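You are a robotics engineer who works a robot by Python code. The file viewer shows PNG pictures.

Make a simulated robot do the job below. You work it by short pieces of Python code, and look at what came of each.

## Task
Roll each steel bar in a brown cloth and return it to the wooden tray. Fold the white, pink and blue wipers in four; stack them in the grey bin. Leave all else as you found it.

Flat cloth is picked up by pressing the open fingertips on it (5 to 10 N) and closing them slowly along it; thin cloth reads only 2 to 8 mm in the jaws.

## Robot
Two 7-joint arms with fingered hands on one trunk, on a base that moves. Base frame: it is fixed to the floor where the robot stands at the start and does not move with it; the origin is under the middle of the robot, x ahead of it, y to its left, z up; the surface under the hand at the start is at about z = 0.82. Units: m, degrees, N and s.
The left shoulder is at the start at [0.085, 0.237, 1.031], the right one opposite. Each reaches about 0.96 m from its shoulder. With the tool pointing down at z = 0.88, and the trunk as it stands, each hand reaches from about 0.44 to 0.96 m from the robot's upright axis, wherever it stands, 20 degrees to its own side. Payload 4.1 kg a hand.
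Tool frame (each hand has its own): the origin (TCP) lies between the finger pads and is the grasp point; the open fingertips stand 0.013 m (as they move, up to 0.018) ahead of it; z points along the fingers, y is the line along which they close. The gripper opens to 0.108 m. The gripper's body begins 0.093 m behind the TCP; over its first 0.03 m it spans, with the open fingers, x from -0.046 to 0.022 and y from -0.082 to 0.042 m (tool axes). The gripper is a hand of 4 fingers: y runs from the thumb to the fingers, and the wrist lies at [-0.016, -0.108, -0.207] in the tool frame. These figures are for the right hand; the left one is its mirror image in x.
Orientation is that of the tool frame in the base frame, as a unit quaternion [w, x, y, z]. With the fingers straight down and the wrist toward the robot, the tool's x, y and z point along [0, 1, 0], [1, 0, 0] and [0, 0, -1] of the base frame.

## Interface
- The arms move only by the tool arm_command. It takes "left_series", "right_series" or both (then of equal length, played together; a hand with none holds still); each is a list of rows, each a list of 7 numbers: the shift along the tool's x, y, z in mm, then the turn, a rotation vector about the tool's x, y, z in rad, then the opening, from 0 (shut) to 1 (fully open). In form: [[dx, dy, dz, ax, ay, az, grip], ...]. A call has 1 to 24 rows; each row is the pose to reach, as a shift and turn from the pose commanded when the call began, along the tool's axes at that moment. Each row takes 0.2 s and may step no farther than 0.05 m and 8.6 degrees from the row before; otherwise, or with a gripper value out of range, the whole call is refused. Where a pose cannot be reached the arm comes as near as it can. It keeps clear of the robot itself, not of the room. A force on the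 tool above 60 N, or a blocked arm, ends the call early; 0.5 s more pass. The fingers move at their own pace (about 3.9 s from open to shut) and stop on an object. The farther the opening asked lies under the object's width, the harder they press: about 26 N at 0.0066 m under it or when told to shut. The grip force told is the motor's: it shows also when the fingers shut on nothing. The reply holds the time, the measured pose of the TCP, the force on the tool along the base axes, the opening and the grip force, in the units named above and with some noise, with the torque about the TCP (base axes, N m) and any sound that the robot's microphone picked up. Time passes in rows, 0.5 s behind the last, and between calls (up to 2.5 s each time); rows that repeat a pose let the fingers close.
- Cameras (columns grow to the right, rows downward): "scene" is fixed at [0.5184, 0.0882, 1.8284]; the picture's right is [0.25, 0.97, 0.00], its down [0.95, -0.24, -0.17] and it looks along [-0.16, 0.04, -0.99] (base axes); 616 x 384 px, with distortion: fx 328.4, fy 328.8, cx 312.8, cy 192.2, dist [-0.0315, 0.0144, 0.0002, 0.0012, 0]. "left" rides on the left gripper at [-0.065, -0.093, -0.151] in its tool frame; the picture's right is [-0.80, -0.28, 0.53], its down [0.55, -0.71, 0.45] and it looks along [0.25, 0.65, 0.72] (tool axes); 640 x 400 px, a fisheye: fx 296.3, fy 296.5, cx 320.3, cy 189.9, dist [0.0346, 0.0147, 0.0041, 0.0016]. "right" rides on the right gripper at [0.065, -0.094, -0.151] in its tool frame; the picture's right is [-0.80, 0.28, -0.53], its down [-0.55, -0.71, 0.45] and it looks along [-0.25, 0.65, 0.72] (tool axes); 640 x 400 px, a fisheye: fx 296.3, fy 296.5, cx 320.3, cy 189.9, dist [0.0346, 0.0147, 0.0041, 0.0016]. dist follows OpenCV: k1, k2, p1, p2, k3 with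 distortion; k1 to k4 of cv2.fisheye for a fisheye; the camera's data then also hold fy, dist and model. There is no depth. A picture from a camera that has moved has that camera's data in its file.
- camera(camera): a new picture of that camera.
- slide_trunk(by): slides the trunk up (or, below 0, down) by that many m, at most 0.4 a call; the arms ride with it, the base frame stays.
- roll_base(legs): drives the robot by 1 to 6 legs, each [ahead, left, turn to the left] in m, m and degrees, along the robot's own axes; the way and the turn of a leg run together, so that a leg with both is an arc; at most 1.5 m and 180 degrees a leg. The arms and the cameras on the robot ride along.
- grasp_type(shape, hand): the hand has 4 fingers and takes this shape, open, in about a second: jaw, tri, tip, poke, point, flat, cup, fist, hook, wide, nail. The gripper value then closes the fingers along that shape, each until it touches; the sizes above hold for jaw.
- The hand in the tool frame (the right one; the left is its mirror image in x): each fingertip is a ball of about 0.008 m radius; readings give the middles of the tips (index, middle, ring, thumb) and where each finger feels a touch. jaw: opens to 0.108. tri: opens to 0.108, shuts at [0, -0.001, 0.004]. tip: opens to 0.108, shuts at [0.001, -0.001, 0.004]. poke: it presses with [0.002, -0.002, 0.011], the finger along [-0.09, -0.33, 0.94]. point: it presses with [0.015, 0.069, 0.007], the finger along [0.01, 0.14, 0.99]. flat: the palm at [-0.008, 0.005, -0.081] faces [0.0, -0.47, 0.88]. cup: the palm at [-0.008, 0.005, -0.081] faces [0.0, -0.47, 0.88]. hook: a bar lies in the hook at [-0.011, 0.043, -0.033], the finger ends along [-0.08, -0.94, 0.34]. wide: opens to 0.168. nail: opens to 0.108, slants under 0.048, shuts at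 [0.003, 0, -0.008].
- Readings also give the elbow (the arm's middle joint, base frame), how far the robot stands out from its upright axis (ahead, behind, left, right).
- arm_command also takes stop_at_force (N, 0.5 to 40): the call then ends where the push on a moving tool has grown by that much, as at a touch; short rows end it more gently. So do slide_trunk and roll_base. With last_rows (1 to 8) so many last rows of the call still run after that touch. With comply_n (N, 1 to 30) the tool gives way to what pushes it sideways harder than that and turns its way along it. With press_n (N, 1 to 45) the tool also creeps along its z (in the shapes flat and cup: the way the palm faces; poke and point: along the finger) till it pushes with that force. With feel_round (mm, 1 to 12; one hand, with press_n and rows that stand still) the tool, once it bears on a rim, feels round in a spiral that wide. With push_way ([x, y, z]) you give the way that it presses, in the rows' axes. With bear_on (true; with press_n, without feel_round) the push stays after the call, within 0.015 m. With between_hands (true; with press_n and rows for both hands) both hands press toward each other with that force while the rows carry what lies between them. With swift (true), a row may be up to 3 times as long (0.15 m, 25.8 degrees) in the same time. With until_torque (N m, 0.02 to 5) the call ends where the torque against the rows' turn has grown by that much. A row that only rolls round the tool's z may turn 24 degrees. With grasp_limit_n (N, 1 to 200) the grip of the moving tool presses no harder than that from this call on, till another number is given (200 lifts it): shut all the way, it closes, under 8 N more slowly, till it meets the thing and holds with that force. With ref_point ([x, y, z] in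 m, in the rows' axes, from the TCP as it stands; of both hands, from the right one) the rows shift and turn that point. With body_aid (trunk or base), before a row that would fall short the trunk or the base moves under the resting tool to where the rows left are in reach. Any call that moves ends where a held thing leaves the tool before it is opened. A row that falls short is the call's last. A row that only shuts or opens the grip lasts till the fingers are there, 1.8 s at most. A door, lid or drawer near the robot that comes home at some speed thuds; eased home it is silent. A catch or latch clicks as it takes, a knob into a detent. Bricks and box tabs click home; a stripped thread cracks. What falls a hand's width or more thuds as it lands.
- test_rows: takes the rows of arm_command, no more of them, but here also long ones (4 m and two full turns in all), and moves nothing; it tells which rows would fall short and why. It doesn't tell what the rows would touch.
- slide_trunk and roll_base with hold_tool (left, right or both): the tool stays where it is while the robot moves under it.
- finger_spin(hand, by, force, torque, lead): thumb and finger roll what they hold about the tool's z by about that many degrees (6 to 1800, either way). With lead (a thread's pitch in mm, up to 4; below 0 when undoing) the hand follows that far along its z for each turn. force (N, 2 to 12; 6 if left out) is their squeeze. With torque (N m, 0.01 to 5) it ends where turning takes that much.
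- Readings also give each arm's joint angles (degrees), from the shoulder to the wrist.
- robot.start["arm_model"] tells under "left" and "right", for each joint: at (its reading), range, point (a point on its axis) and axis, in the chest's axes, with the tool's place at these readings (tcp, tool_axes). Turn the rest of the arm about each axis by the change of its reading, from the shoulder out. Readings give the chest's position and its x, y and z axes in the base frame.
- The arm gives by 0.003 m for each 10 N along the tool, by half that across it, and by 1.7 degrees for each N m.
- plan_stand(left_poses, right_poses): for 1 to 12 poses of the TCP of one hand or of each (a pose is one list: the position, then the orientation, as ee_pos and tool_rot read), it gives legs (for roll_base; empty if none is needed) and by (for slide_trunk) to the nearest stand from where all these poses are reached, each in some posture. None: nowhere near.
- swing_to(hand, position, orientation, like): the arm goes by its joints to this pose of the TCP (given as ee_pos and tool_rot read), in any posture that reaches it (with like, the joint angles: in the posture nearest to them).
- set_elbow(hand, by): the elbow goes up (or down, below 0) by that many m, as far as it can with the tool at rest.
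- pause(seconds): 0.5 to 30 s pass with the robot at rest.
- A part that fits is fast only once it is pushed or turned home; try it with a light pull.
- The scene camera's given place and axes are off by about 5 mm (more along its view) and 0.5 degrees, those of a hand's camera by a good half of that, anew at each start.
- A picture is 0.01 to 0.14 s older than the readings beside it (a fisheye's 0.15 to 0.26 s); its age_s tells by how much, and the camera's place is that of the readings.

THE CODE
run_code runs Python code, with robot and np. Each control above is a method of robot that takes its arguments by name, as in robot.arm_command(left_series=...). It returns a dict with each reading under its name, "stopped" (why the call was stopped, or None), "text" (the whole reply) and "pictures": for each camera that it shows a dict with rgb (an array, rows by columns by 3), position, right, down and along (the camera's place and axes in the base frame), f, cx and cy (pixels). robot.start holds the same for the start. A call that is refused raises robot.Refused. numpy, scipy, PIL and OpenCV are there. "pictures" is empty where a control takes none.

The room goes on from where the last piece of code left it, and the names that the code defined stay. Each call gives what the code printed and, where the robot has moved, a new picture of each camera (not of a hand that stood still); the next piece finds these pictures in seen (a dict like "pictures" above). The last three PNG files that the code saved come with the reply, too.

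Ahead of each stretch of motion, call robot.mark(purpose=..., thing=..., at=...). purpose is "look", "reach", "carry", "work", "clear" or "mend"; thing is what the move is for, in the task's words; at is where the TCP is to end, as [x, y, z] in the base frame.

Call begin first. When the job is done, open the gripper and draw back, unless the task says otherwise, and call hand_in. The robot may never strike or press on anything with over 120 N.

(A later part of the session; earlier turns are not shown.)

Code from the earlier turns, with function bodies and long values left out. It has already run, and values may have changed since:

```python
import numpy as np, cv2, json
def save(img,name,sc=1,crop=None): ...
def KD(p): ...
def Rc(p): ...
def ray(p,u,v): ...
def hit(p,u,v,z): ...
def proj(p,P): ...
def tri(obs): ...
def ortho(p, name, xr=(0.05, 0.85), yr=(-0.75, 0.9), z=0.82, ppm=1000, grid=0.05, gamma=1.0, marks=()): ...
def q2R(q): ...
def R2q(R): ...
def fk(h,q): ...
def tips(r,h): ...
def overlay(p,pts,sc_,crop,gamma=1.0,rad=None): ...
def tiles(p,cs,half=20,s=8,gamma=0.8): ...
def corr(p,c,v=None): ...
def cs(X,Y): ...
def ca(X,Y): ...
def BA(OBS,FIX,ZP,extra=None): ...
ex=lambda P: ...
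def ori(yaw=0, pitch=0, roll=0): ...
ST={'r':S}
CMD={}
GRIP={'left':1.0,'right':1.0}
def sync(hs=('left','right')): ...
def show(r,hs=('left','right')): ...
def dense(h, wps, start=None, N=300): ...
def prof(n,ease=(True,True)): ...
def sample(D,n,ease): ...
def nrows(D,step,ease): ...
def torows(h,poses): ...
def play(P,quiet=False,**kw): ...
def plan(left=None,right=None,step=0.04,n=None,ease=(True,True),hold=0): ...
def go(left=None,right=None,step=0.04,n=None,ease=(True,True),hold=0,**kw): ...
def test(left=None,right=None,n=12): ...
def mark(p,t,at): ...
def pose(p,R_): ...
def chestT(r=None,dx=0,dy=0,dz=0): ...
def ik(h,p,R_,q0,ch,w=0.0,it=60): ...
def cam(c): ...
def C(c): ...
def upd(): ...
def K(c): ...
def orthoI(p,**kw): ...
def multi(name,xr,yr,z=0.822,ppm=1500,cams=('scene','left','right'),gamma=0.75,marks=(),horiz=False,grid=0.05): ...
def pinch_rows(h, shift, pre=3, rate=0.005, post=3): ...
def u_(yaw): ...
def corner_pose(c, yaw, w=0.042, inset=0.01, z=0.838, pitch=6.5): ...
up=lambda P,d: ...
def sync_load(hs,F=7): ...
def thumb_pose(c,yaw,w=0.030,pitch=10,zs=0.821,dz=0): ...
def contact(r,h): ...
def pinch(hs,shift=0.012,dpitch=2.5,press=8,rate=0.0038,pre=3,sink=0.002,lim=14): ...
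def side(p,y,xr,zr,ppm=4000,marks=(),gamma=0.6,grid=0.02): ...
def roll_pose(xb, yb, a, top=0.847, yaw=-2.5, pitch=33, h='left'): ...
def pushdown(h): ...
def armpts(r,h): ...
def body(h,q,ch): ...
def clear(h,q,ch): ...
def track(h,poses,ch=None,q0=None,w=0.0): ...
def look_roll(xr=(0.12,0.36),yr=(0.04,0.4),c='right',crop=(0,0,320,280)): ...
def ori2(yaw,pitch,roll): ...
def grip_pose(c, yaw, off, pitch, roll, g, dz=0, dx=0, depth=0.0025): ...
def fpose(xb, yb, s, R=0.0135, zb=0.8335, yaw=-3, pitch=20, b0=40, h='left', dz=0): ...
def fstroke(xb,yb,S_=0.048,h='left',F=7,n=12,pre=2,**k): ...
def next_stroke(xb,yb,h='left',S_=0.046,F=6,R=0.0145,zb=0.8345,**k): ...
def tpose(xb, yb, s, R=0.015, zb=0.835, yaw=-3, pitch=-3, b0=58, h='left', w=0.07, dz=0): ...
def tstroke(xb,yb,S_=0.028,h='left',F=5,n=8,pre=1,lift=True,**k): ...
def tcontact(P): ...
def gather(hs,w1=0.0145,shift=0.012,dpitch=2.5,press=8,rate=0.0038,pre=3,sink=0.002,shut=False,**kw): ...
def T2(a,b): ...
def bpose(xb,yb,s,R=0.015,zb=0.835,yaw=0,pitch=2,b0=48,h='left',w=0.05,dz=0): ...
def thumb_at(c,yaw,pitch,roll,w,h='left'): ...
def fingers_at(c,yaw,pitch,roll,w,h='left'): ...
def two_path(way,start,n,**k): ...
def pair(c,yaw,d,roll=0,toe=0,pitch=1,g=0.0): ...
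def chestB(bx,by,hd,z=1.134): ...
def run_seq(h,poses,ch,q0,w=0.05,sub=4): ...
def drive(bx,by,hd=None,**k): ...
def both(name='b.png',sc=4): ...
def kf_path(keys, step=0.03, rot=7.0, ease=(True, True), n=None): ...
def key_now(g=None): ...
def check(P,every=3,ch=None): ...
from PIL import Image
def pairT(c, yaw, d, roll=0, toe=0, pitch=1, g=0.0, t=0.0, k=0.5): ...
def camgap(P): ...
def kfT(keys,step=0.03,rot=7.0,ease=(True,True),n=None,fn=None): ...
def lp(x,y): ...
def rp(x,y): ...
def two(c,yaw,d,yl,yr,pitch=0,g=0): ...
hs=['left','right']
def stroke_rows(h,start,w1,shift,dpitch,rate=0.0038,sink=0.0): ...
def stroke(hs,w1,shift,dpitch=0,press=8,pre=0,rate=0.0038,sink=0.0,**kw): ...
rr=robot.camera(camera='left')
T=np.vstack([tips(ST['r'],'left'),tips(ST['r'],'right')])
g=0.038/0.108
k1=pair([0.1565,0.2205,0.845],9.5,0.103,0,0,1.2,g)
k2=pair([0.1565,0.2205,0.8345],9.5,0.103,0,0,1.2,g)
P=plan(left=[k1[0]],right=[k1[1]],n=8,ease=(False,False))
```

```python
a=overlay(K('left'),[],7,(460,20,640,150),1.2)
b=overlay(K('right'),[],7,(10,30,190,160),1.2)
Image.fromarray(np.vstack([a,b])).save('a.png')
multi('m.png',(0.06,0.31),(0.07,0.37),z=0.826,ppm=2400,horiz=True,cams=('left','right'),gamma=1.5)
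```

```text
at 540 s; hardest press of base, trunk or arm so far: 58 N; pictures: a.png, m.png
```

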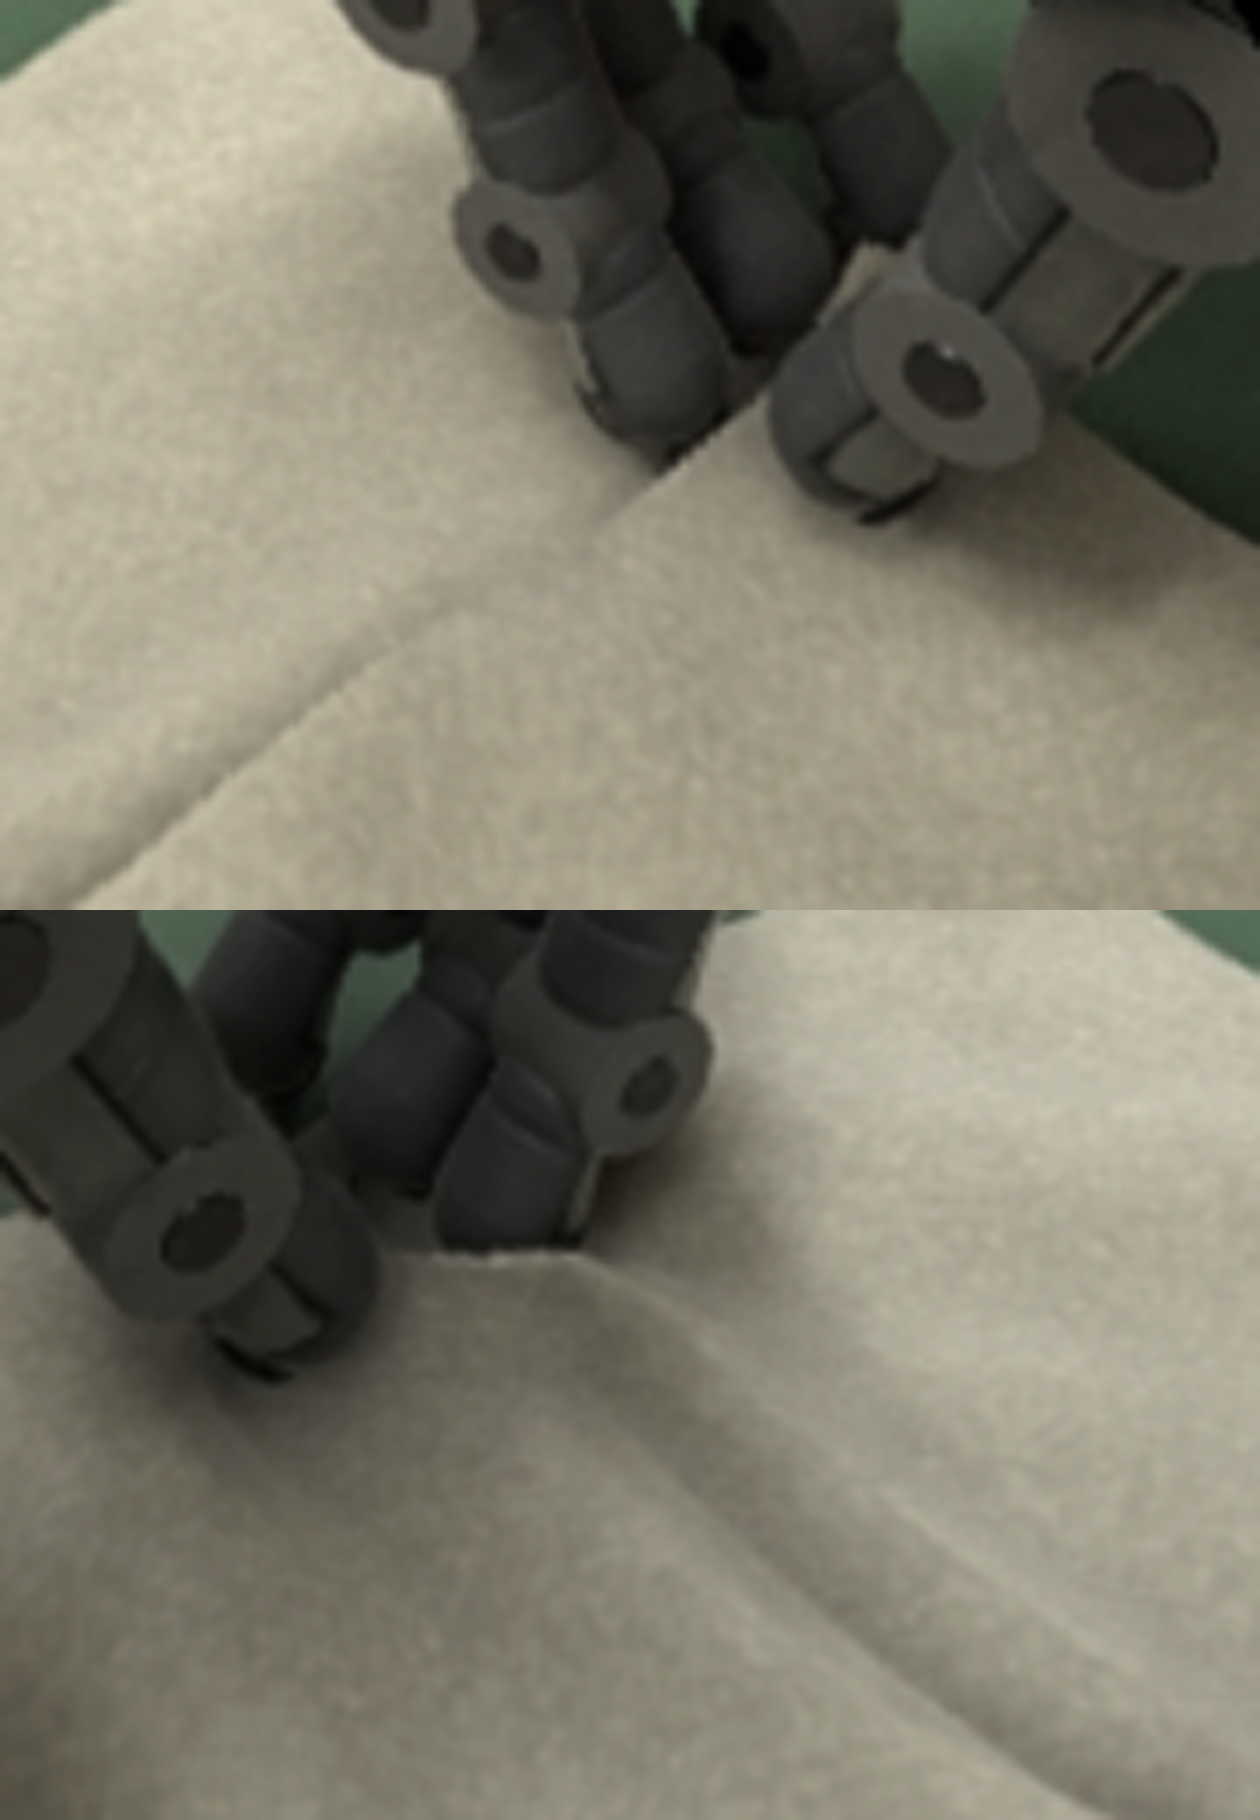

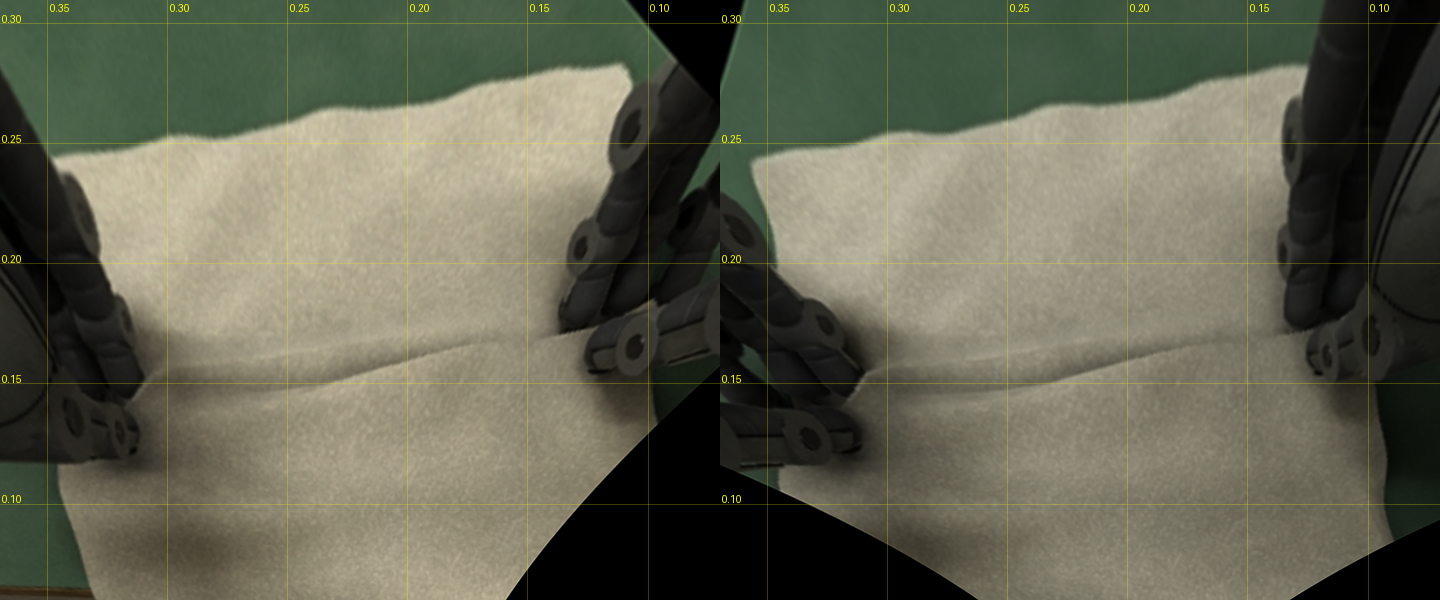

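```python
r=gather(hs,w1=0.018,shift=0,dpitch=0.5,press=7,pre=0,sink=0,shut=True,grasp_limit_n=14)
W={h:[(CMD[h][0]+[0,0,0.034],CMD[h][1],0)] for h in hs}
r=go(left=W['left'],right=W['right'],step=0.012)
both()
```

```text
t 541.4 stopped: None | base [-0.441, 0.3558, -0.9] chest z 1.1341
  left [0.135, 0.3209, 0.8319] yaw/pitch/roll [ 9.6  2.7 -0.4] F [0.5, 2.5, 7.7] T [-0.38, -0.21, -0.17] w 0.0103 gf 14.1 elb [0.028, 0.654, 1.104] q [80.2, 30.0, -93.5, 117.8, 39.0, -92.5, 121.4]
  right [0.1684, 0.1176, 0.8319] yaw/pitch/roll [9.2 2.5 0. ] F [-1.9, 1.1, 8.2] T [-0.03, -0.26, 0.04] w 0.0071 gf 14.2 elb [-0.079, -0.125, 1.26] q [97.9, 64.7, -114.9, 109.3, -131.3, 36.9, -97.6]
  * left_mean force [0.34, 2.41, 6.97]
  * right_mean force [-1.76, 1.53, 6.71]
  * left joints allow a turn about the tool's z of [100.0, -60.0]
  * right joints allow a turn about the tool's z of [320.0, -30.0]
  * hardest press of base, trunk or arm so far 58 N
  * stops so far 1
left [[-0.0075, 0.0109, 0.0023], [0.0098, 0.011, 0.0026], [0.0269, 0.0076, 0.0002], [-0.0022, -0.0043, 0.0008]] tips z [0.8302 0.8298 0.8319 0.8309]
right [[0.0079, 0.0084, 0.003], [-0.0093, 0.0067, 0.0015], [-0.0267, 0.0074, 0.0011], [0.0034, -0.0008, -0.0015]] tips z [0.8293 0.8307 0.8311 0.8334]
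t 542.5 stopped: stopped in row 3 (right hand): the held thing left the tool; the commanded pose is now the measured one | base [-0.441, 0.3558, -0.9] chest z 1.1339
  left [0.1346, 0.3215, 0.862] yaw/pitch/roll [ 9.6  2.4 -0.4] F [1.1, 1.1, -1.1] T [-0.29, 0.11, -0.17] w 0.0098 gf 13.9 elb [0.029, 0.658, 1.121] q [82.2, 31.3, -90.5, 120.1, 42.5, -94.5, 120.3]
  right [0.1679, 0.1176, 0.8623] yaw/pitch/roll [ 9.2  2.3 -0.1] F [-1.2, 0.6, -1.4] T [0.1, -0.17, -0.04] w 0.0 gf 4.7 elb [-0.091, -0.128, 1.281] q [102.1, 66.6, -116.0, 110.3, -125.6, 36.9, -101.7]
  * left joints allow a turn about the tool's z of [90.0, -60.0]
  * right joints allow a turn about the tool's z of [330.0, -20.0]
  * hardest press of base, trunk or arm so far 58 N
  * stops so far 1
  * stopped in row 3 (right hand) the held thing left the tool; the commanded pose is now the measured one
at 545 s; hardest press of base, trunk or arm so far: 58 N; pictures: scene, right, left, b.png
```

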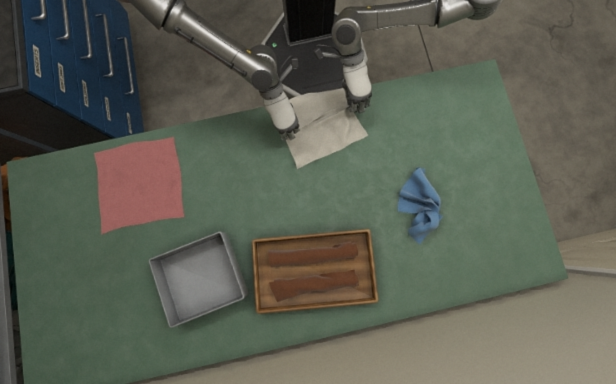

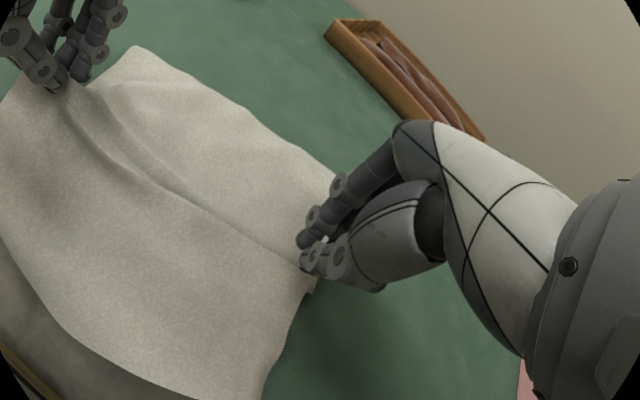

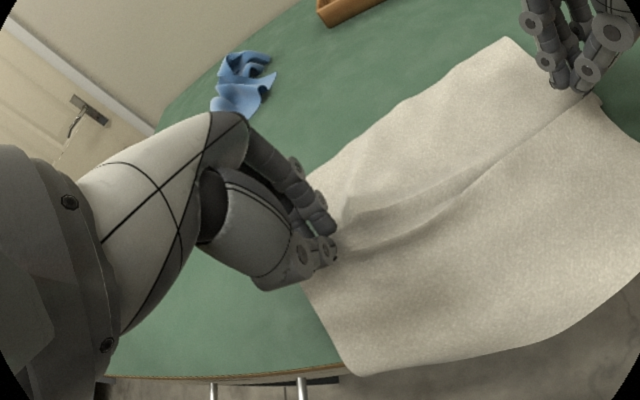

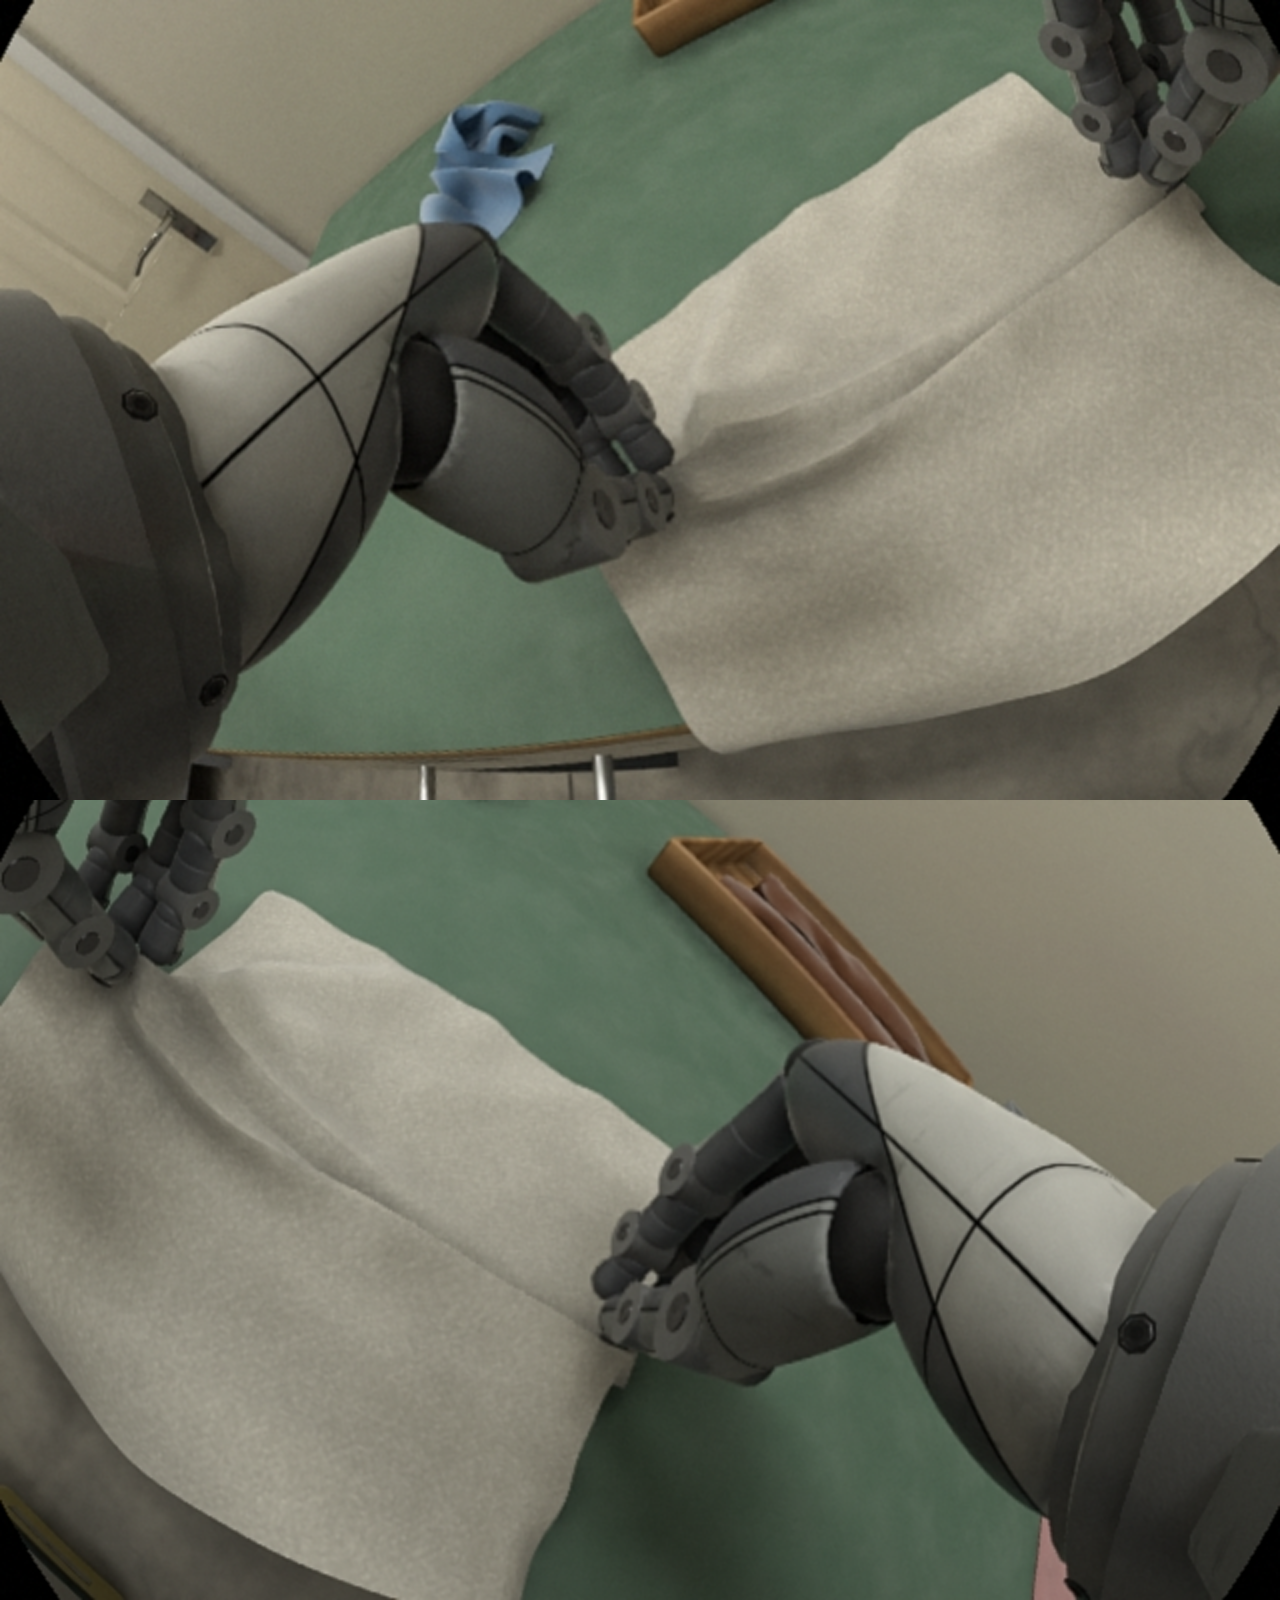

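```python
g=0.048/0.108; R_=ori(9.5,1.5,0); p=np.array([0.168,0.1175,0.8345])
mark('mend','white wiper',p)
GRIP['right']=0
P={'right':[(CMD['right'][0],R_,x) for x in (0.08,0.16,0.24,0.32)]+[(p+[0,0,z],R_,x) for z,x in ((0.024,0.38),(0.019,g),(0.013,g),(0.007,g),(0.003,g),(0,g))]}
r=play(P)
r=stroke(['right'],0.018,0.014,1.5,press=8,pre=3,sink=0.001)
both()
a=overlay(K('left'),[],7,(460,10,640,140),1.0)
b=overlay(K('right'),[],7,(220,190,400,320),1.0)
Image.fromarray(np.vstack([a,b])).save('a.png')
```

```text
t 549.5 stopped: None | base [-0.4409, 0.3558, -0.9] chest z 1.134
  right [0.1677, 0.1172, 0.8351] yaw/pitch/roll [9.5 1.6 0.1] F [-1.8, 0.3, 0.1] T [0.21, -0.22, -0.1] w 0.0444 gf 0.0 elb [-0.081, -0.126, 1.263] q [98.6, 65.0, -115.2, 108.9, -128.4, 36.3, -100.3]
  * right joints allow a turn about the tool's z of [320.0, -30.0]
  * hardest press of base, trunk or arm so far 58 N
  * stops so far 1
t 552.2 stopped: None | base [-0.441, 0.3558, -0.9] chest z 1.1341
  right [0.1818, 0.1208, 0.8321] yaw/pitch/roll [ 9.9  2.9 -0.1] F [-1.9, -0.9, 11.6] T [0.06, 0.28, 0.04] w 0.0149 gf 2.5 elb [-0.075, -0.121, 1.257] q [97.3, 63.8, -114.2, 106.8, -130.0, 35.7, -99.8]
  * right joints allow a turn about the tool's z of [320.0, -30.0]
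  * hardest press of base, trunk or arm so far 58 N
  * stops so far 1
right [[0.0079, 0.0103, 0.0025], [-0.01, 0.0126, 0.003], [-0.0269, 0.0096, 0.0018], [0.0005, -0.0096, 0.001]] tips [[0.1907, 0.1304, 0.8301], [0.1961, 0.1131, 0.8298], [0.196, 0.096, 0.8308], [0.1723, 0.1197, 0.8306]]
at 552 s; hardest press of base, trunk or arm so far: 58 N; pictures: scene, right, b.png, a.png
```

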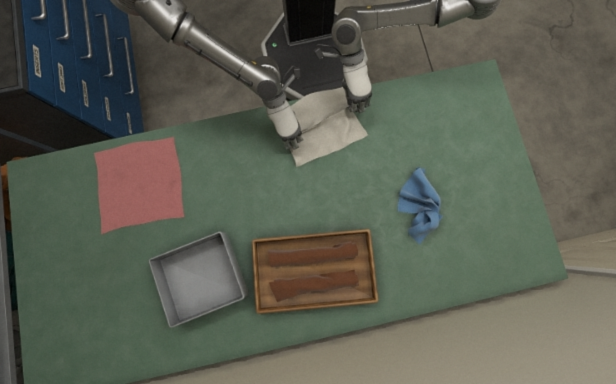

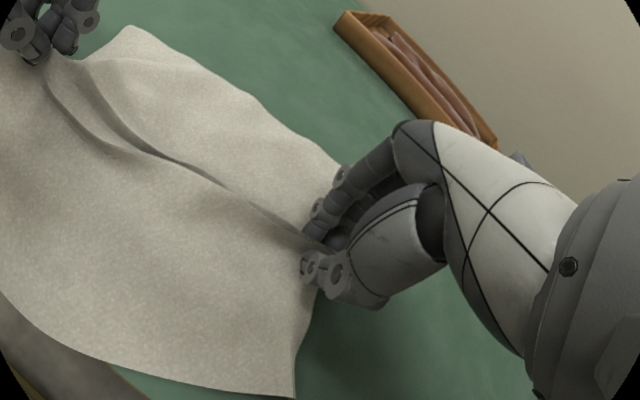

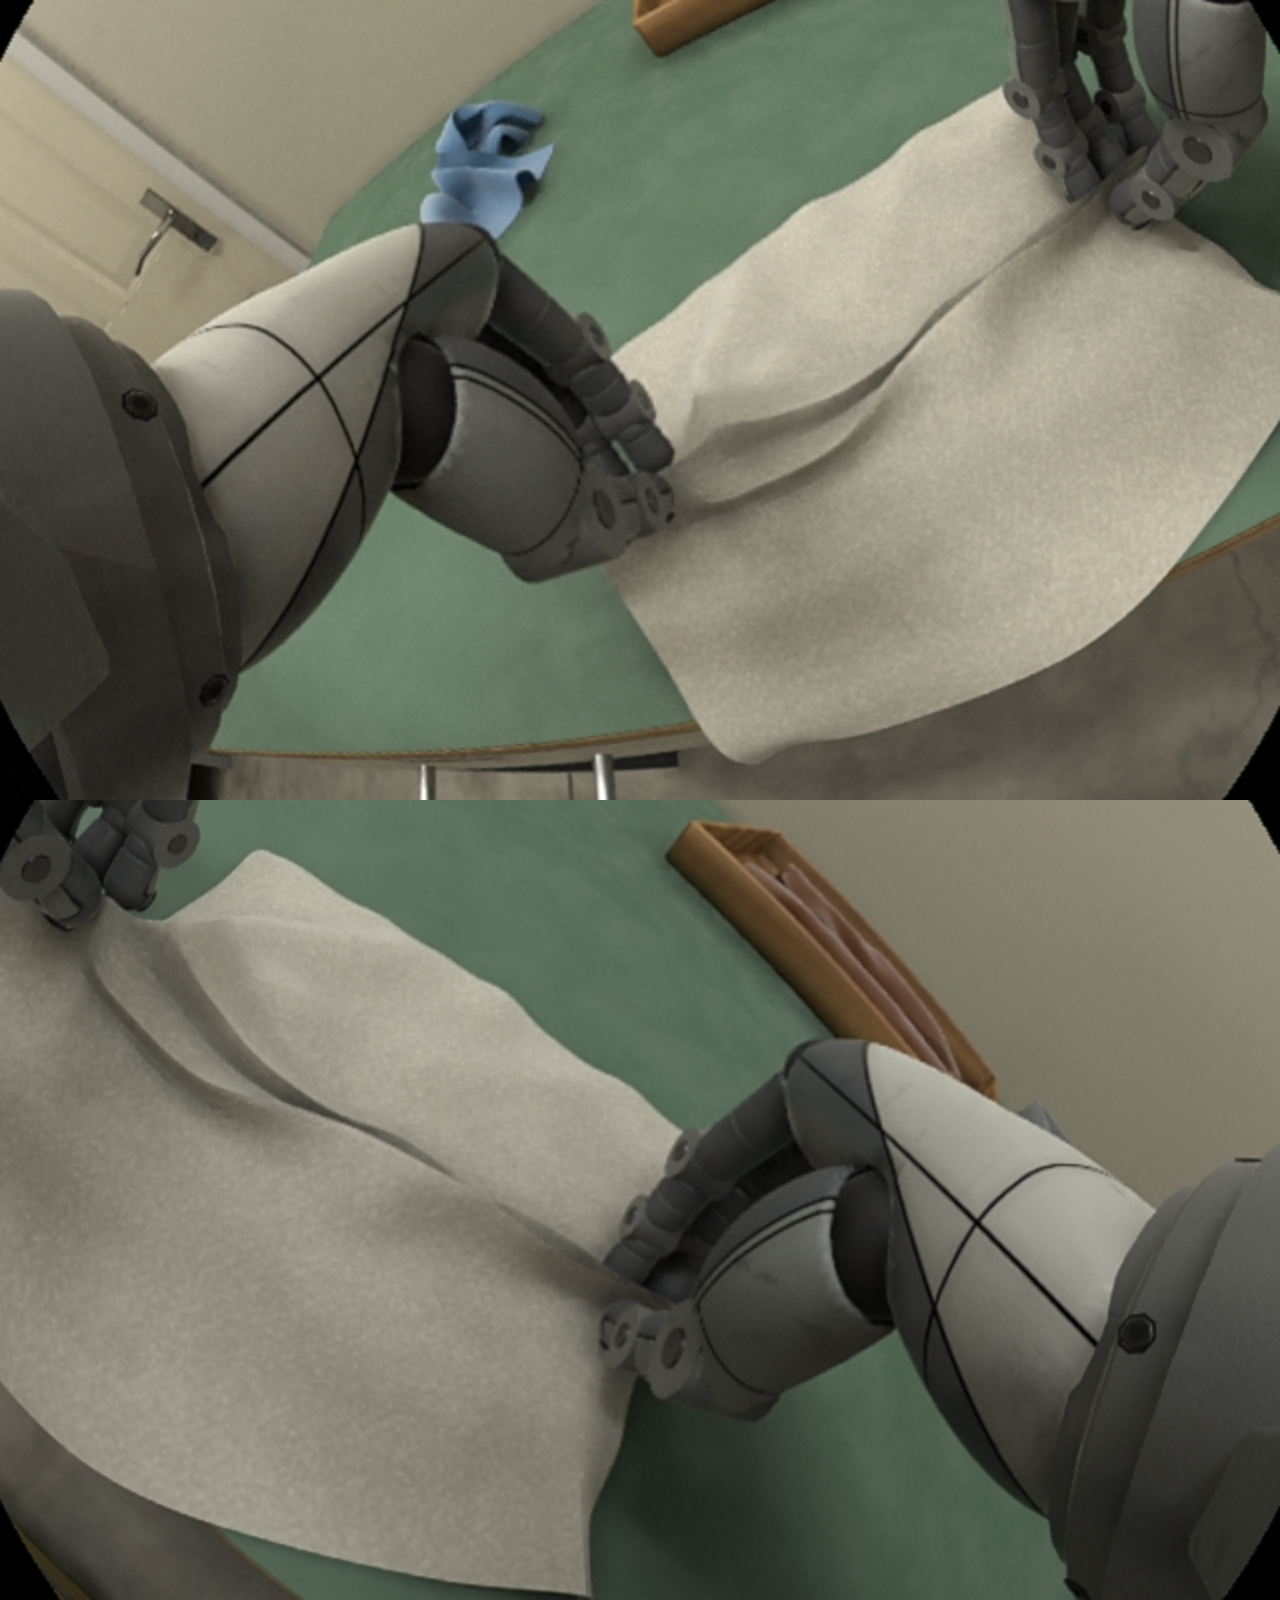

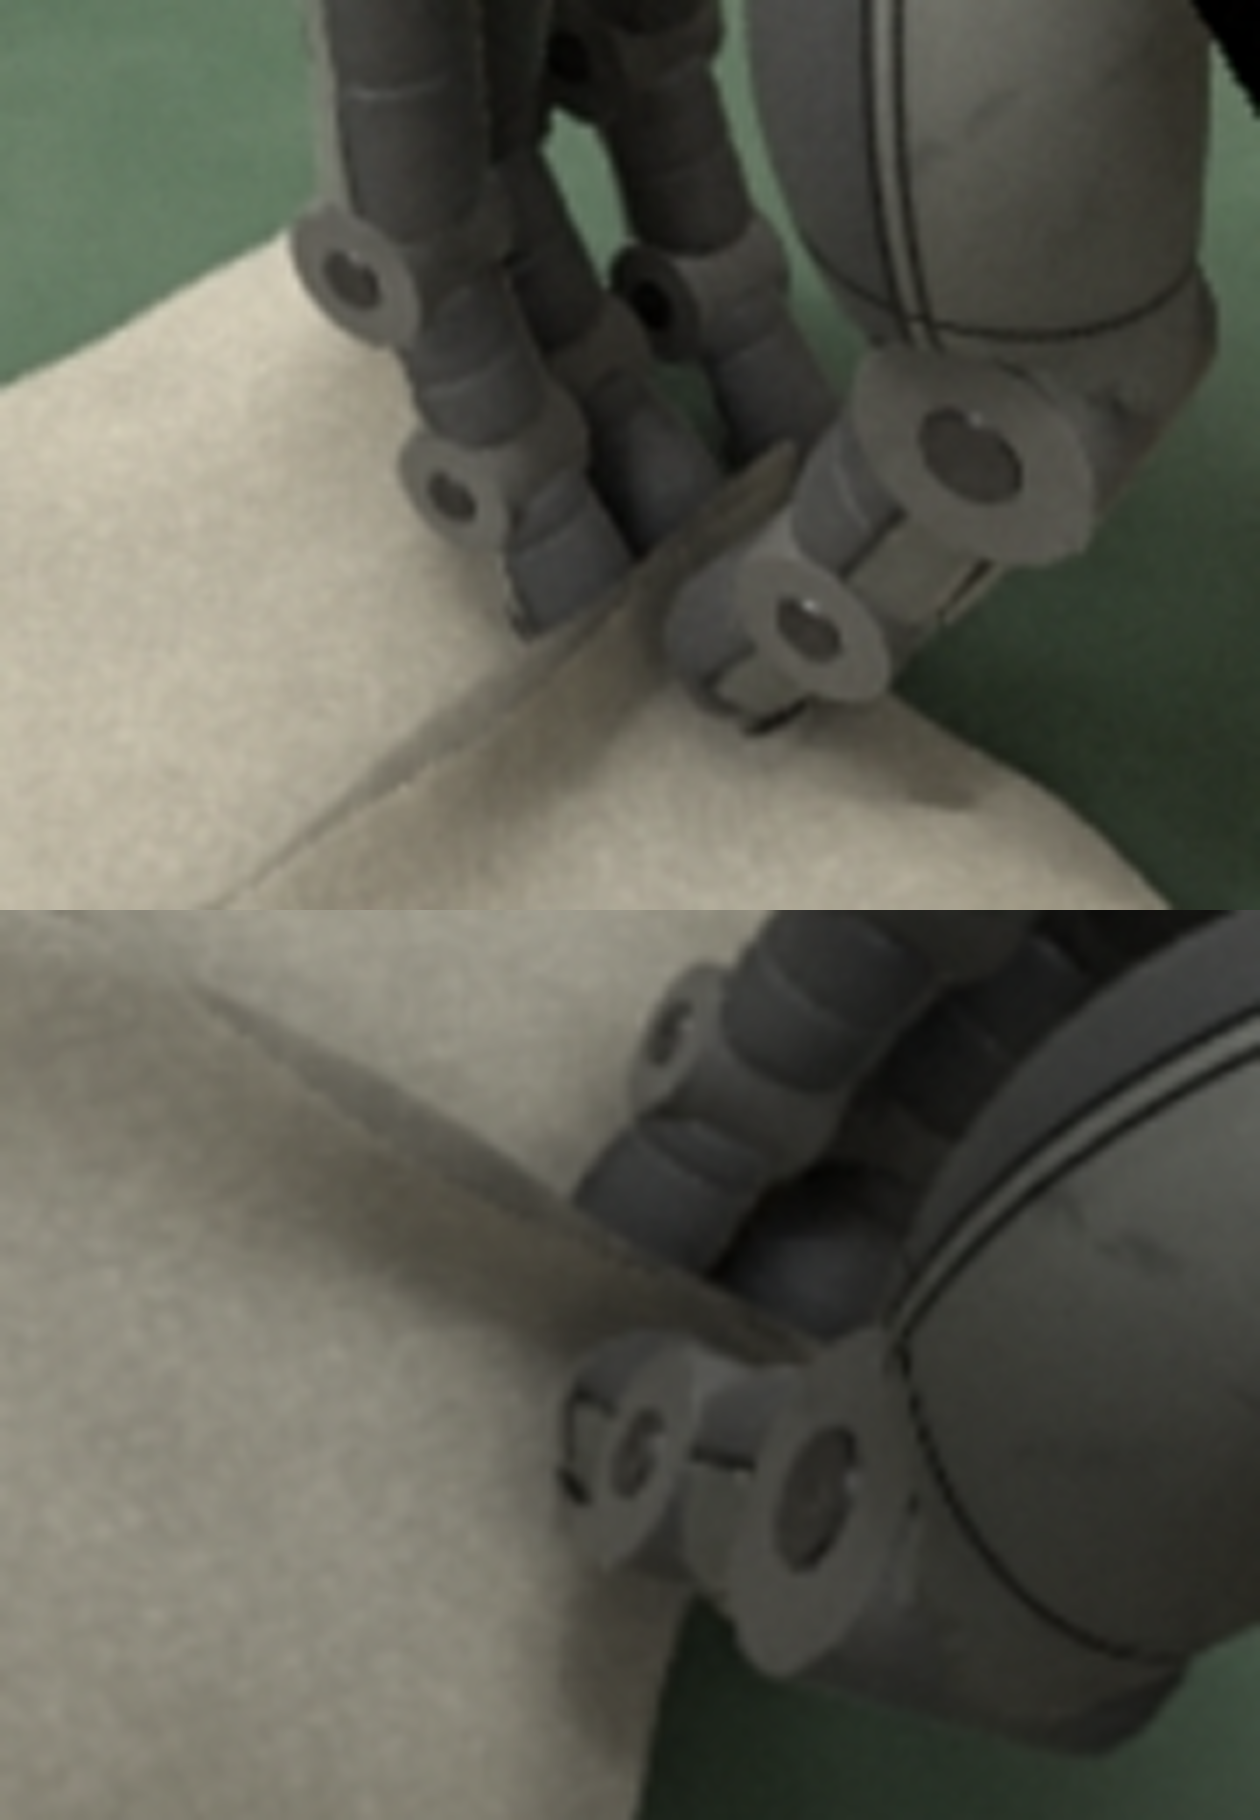

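```python
r=gather(['right'],w1=0.018,shift=0,dpitch=0.5,press=7,pre=0,sink=0,shut=True,grasp_limit_n=14)
GRIP['left']=0
a=pair([0.165,0.222,0.885],11,0.102,0,0,2,0); b=pair([0.185,0.25,0.965],5,0.1015,0,0,0,0)
mark('work','white wiper',b[1][0])
r=go(left=[a[0],b[0]],right=[a[1],b[1]],step=0.02)
both()
```

```text
t 554.2 stopped: None | base [-0.4409, 0.3558, -0.9] chest z 1.1341
  right [0.1822, 0.1207, 0.8329] yaw/pitch/roll [ 9.5  3.5 -0.2] F [0.9, 0.8, 8.2] T [0.08, -0.08, 0.22] w 0.0062 gf 14.3 elb [-0.076, -0.123, 1.255] q [97.0, 64.0, -113.5, 107.5, -131.3, 36.7, -98.6]
  * left_mean force [1.72, 1.74, -1.07]
  * right_mean force [-1.19, -0.59, 6.57]
  * right joints allow a turn about the tool's z of [320.0, -30.0]
  * hardest press of base, trunk or arm so far 58 N
  * stops so far 1
right [[0.007, 0.0095, 0.0037], [-0.01, 0.0101, 0.0039], [-0.027, 0.0044, 0.0004], [0.0005, -0.0065, 0.0015]] tips z [0.8298 0.8297 0.8329 0.831 ]
t 556.5 stopped: None | base [-0.441, 0.3558, -0.9] chest z 1.1339
  left [0.1767, 0.3511, 0.9651] yaw/pitch/roll [5.1 0.1 0.1] F [0.1, 1.3, 0.1] T [-0.28, -0.05, -0.21] w 0.0097 gf 14.0 elb [0.019, 0.698, 1.189] q [88.9, 40.2, -81.1, 119.0, 55.0, -89.8, 105.1]
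  right [0.1937, 0.1477, 0.9632] yaw/pitch/roll [5.2 0.  0.3] F [-0.7, -0.2, -0.4] T [0.16, 0.0, 0.06] w 0.0058 gf 14.0 elb [-0.0989, -0.101, 1.339] q [114.4, 64.7, -117.8, 104.0, -101.6, 40.7, -115.2]
  * left joints allow a turn about the tool's z of [250.0, -70.0]
  * right joints allow a turn about the tool's z of [330.0, -30.0]
  * hardest press of base, trunk or arm so far 58 N
  * stops so far 1
at 558 s; hardest press of base, trunk or arm so far: 58 N; pictures: scene, right, left, b.png
```

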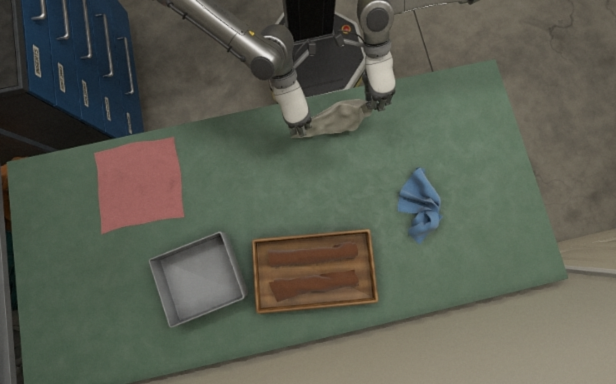

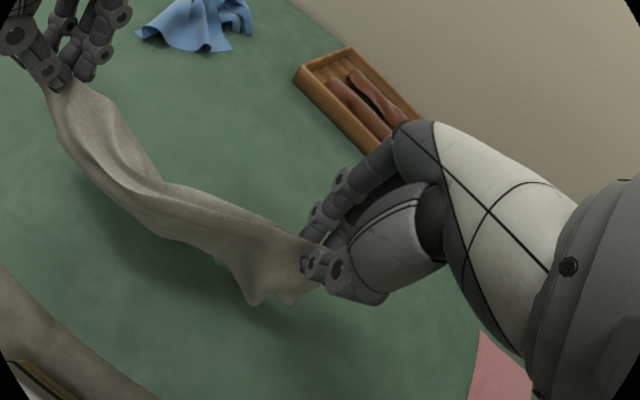

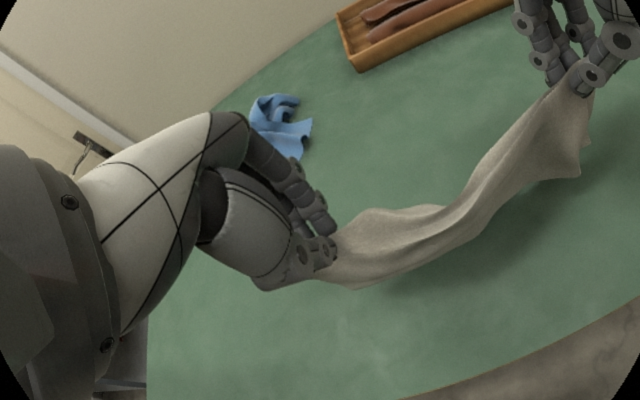

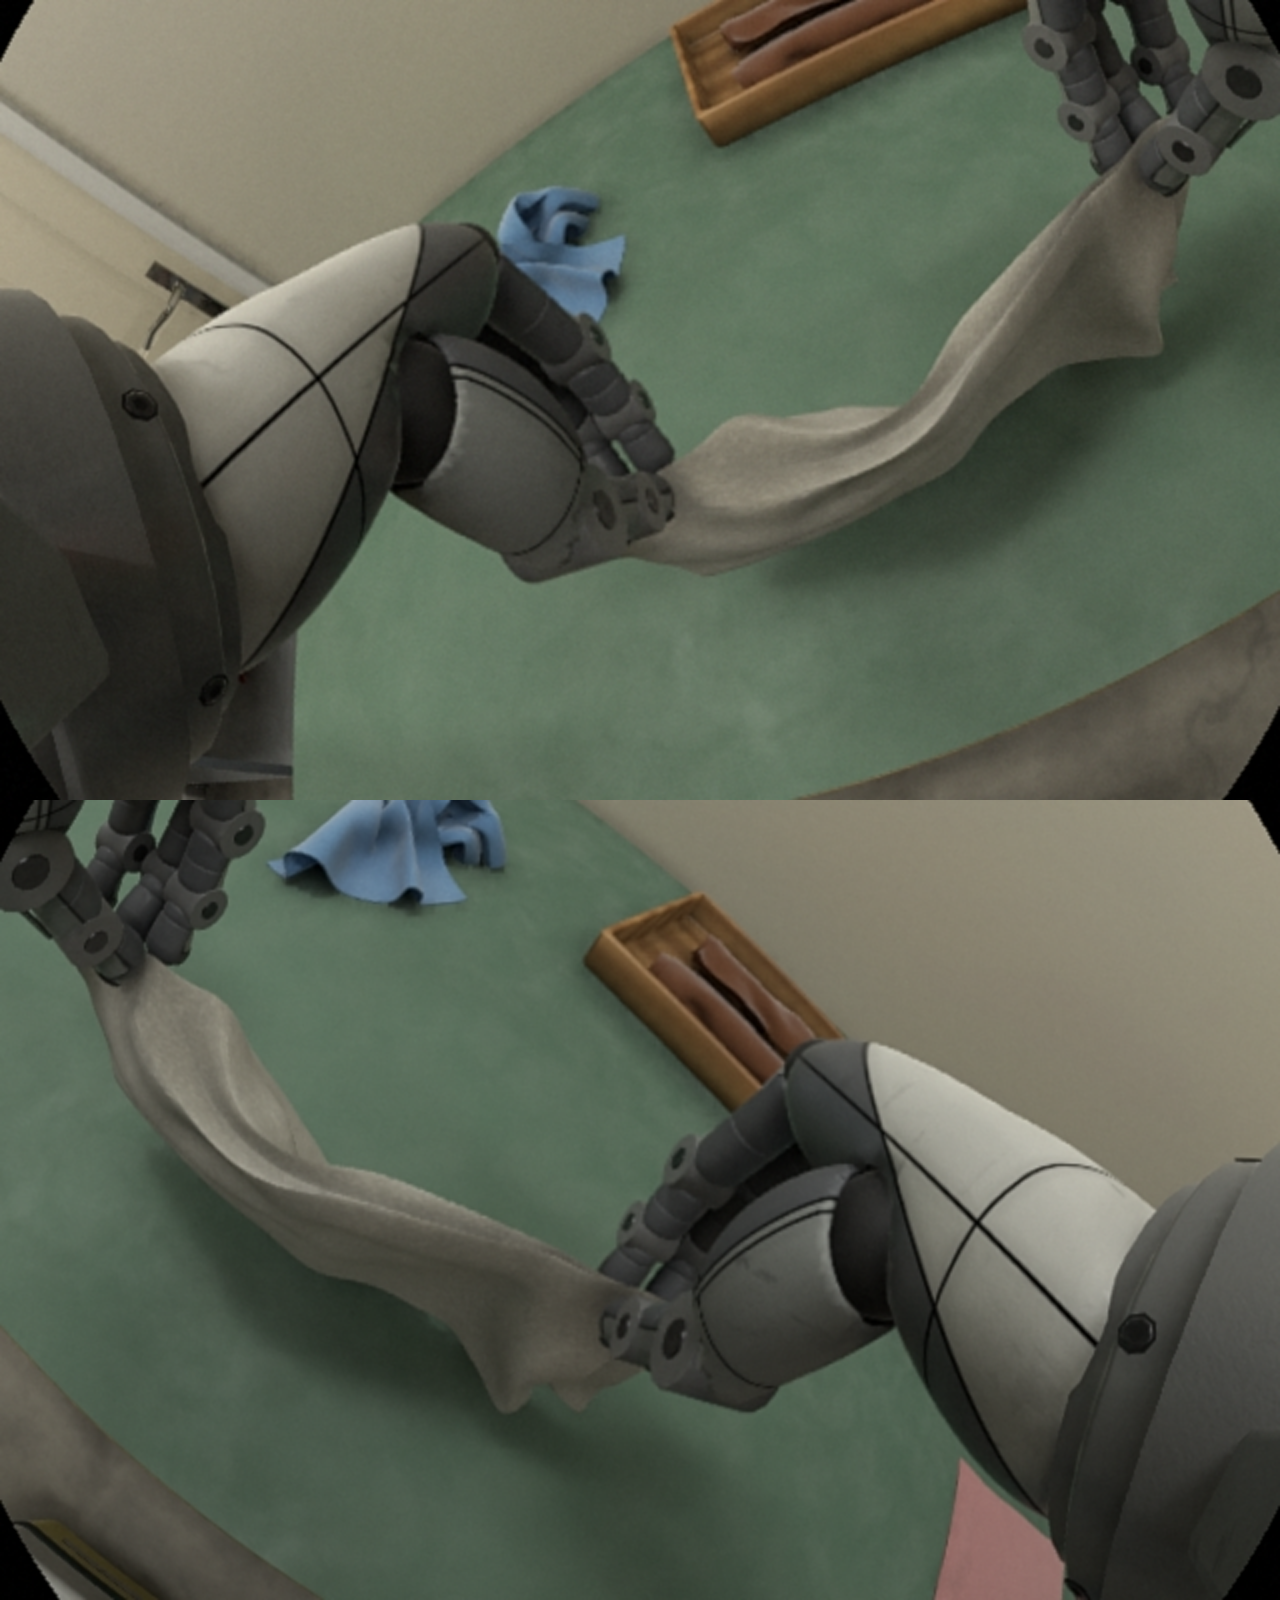

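```python
k0=key_now(0); print(np.round(k0,3))
keys=[k0,[0.195,0.37,0.975,-35,0.105,0,0,0,0],[0.198,0.475,0.968,-76,0.106,0,0,0,0],[0.202,0.470,0.94,-80,0.106,0,0,-2,0],[0.212,0.41,0.885,-80,0.106,0,0,-10,0],[0.226,0.33,0.85,-80,0.1065,0,0,-22,0]]
P=kf_path(keys,step=0.03); print(len(P['left']),camgap(P)); check(P)
def trows(P,k=12):
    n=len(P['left']) if 'left' in P else len(P['right']); idx=np.unique(np.linspace(0,n-1,min(n,24)).round().astype(int))
    r=robot.test_rows(**{h+'_series':torows(h,[P[h][i] for i in idx]) for h in P}); print(r['text'])
trows(P)
```

```text
[ 0.185  0.25   0.965  5.     0.102  0.     0.    -0.     0.   ]
21 0.07371609951910167
left err 0.0000 margin [(25, 3), (29, 3), (37, 7), (41, 7), (49, 5), (41, 3), (17, 3), (17, 3)] clear 0.183 [ 86.  12. -71.  37.  95. -75. -40.]
right err 0.0000 margin [(34, 3), (37, 5), (26, 5), (18, 5), (20, 5), (28, 5), (37, 5), (39, 5)] clear 0.183 [  99.   35. -104.   90.  -83.   76.  -30.]
every row is in reach
left fingertips at the last pose, as now bent (base frame): [[0.325, 0.338, 0.843], [0.342, 0.341, 0.843], [0.359, 0.346, 0.847], [0.328, 0.353, 0.851]]
right fingertips at the last pose, as now bent (base frame): [[0.13, 0.306, 0.842], [0.112, 0.301, 0.841], [0.095, 0.302, 0.846], [0.12, 0.318, 0.849]]
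at 558 s; hardest press of base, trunk or arm so far: 58 N; pictures: scene
```

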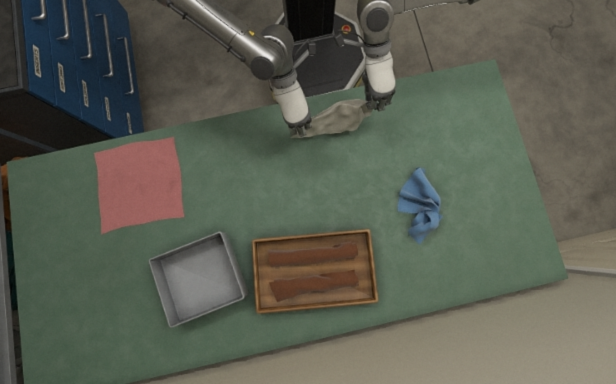

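```python
keys=[k0,[0.195,0.38,0.975,-35,0.105,0,0,0,0],[0.193,0.497,0.968,-76,0.106,0,0,0,0],[0.197,0.490,0.94,-80,0.106,0,0,-2,0],[0.208,0.425,0.885,-80,0.106,0,0,-10,0],[0.218,0.37,0.86,-80,0.1065,0,0,-17,0],[0.226,0.325,0.85,-80,0.1065,0,0,-22,0]]
P=kf_path(keys,step=0.027); print(len(P['left']))
mark('work','white wiper',P['right'][-1][0])
r=play(P); both(); multi('m.png',(0.06,0.40),(0.25,0.55),z=0.824,ppm=1600,horiz=True)
```

```text
24
t 563.3 stopped: None | base [-0.441, 0.3558, -0.9] chest z 1.1346
  left [0.3338, 0.3423, 0.8497] yaw/pitch/roll [-79.9 -22.4  -0.1] F [0.8, 1.5, 0.2] T [-0.4, 0.18, 0.04] w 0.0047 gf 13.5 elb [0.025, 0.497, 1.127] q [88.6, 8.4, -76.9, 29.7, 101.2, -73.7, -43.2]
  right [0.1205, 0.3058, 0.8486] yaw/pitch/roll [-79.8 -22.   -0.2] F [0.2, -0.1, -1.0] T [-0.1, 0.17, -0.01] w 0.0054 gf 13.8 elb [0.009, 0.062, 1.266] q [104.8, 34.2, -112.6, 90.9, -77.5, 68.9, -31.1]
  * left joints allow a turn about the tool's z of [0.0, -20.0]
  * right joints allow a turn about the tool's z of [40.0, -240.0]
  * hardest press of base, trunk or arm so far 58 N
  * stops so far 1
at 563 s; hardest press of base, trunk or arm so far: 58 N; pictures: scene, right, left, b.png, m.png
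```

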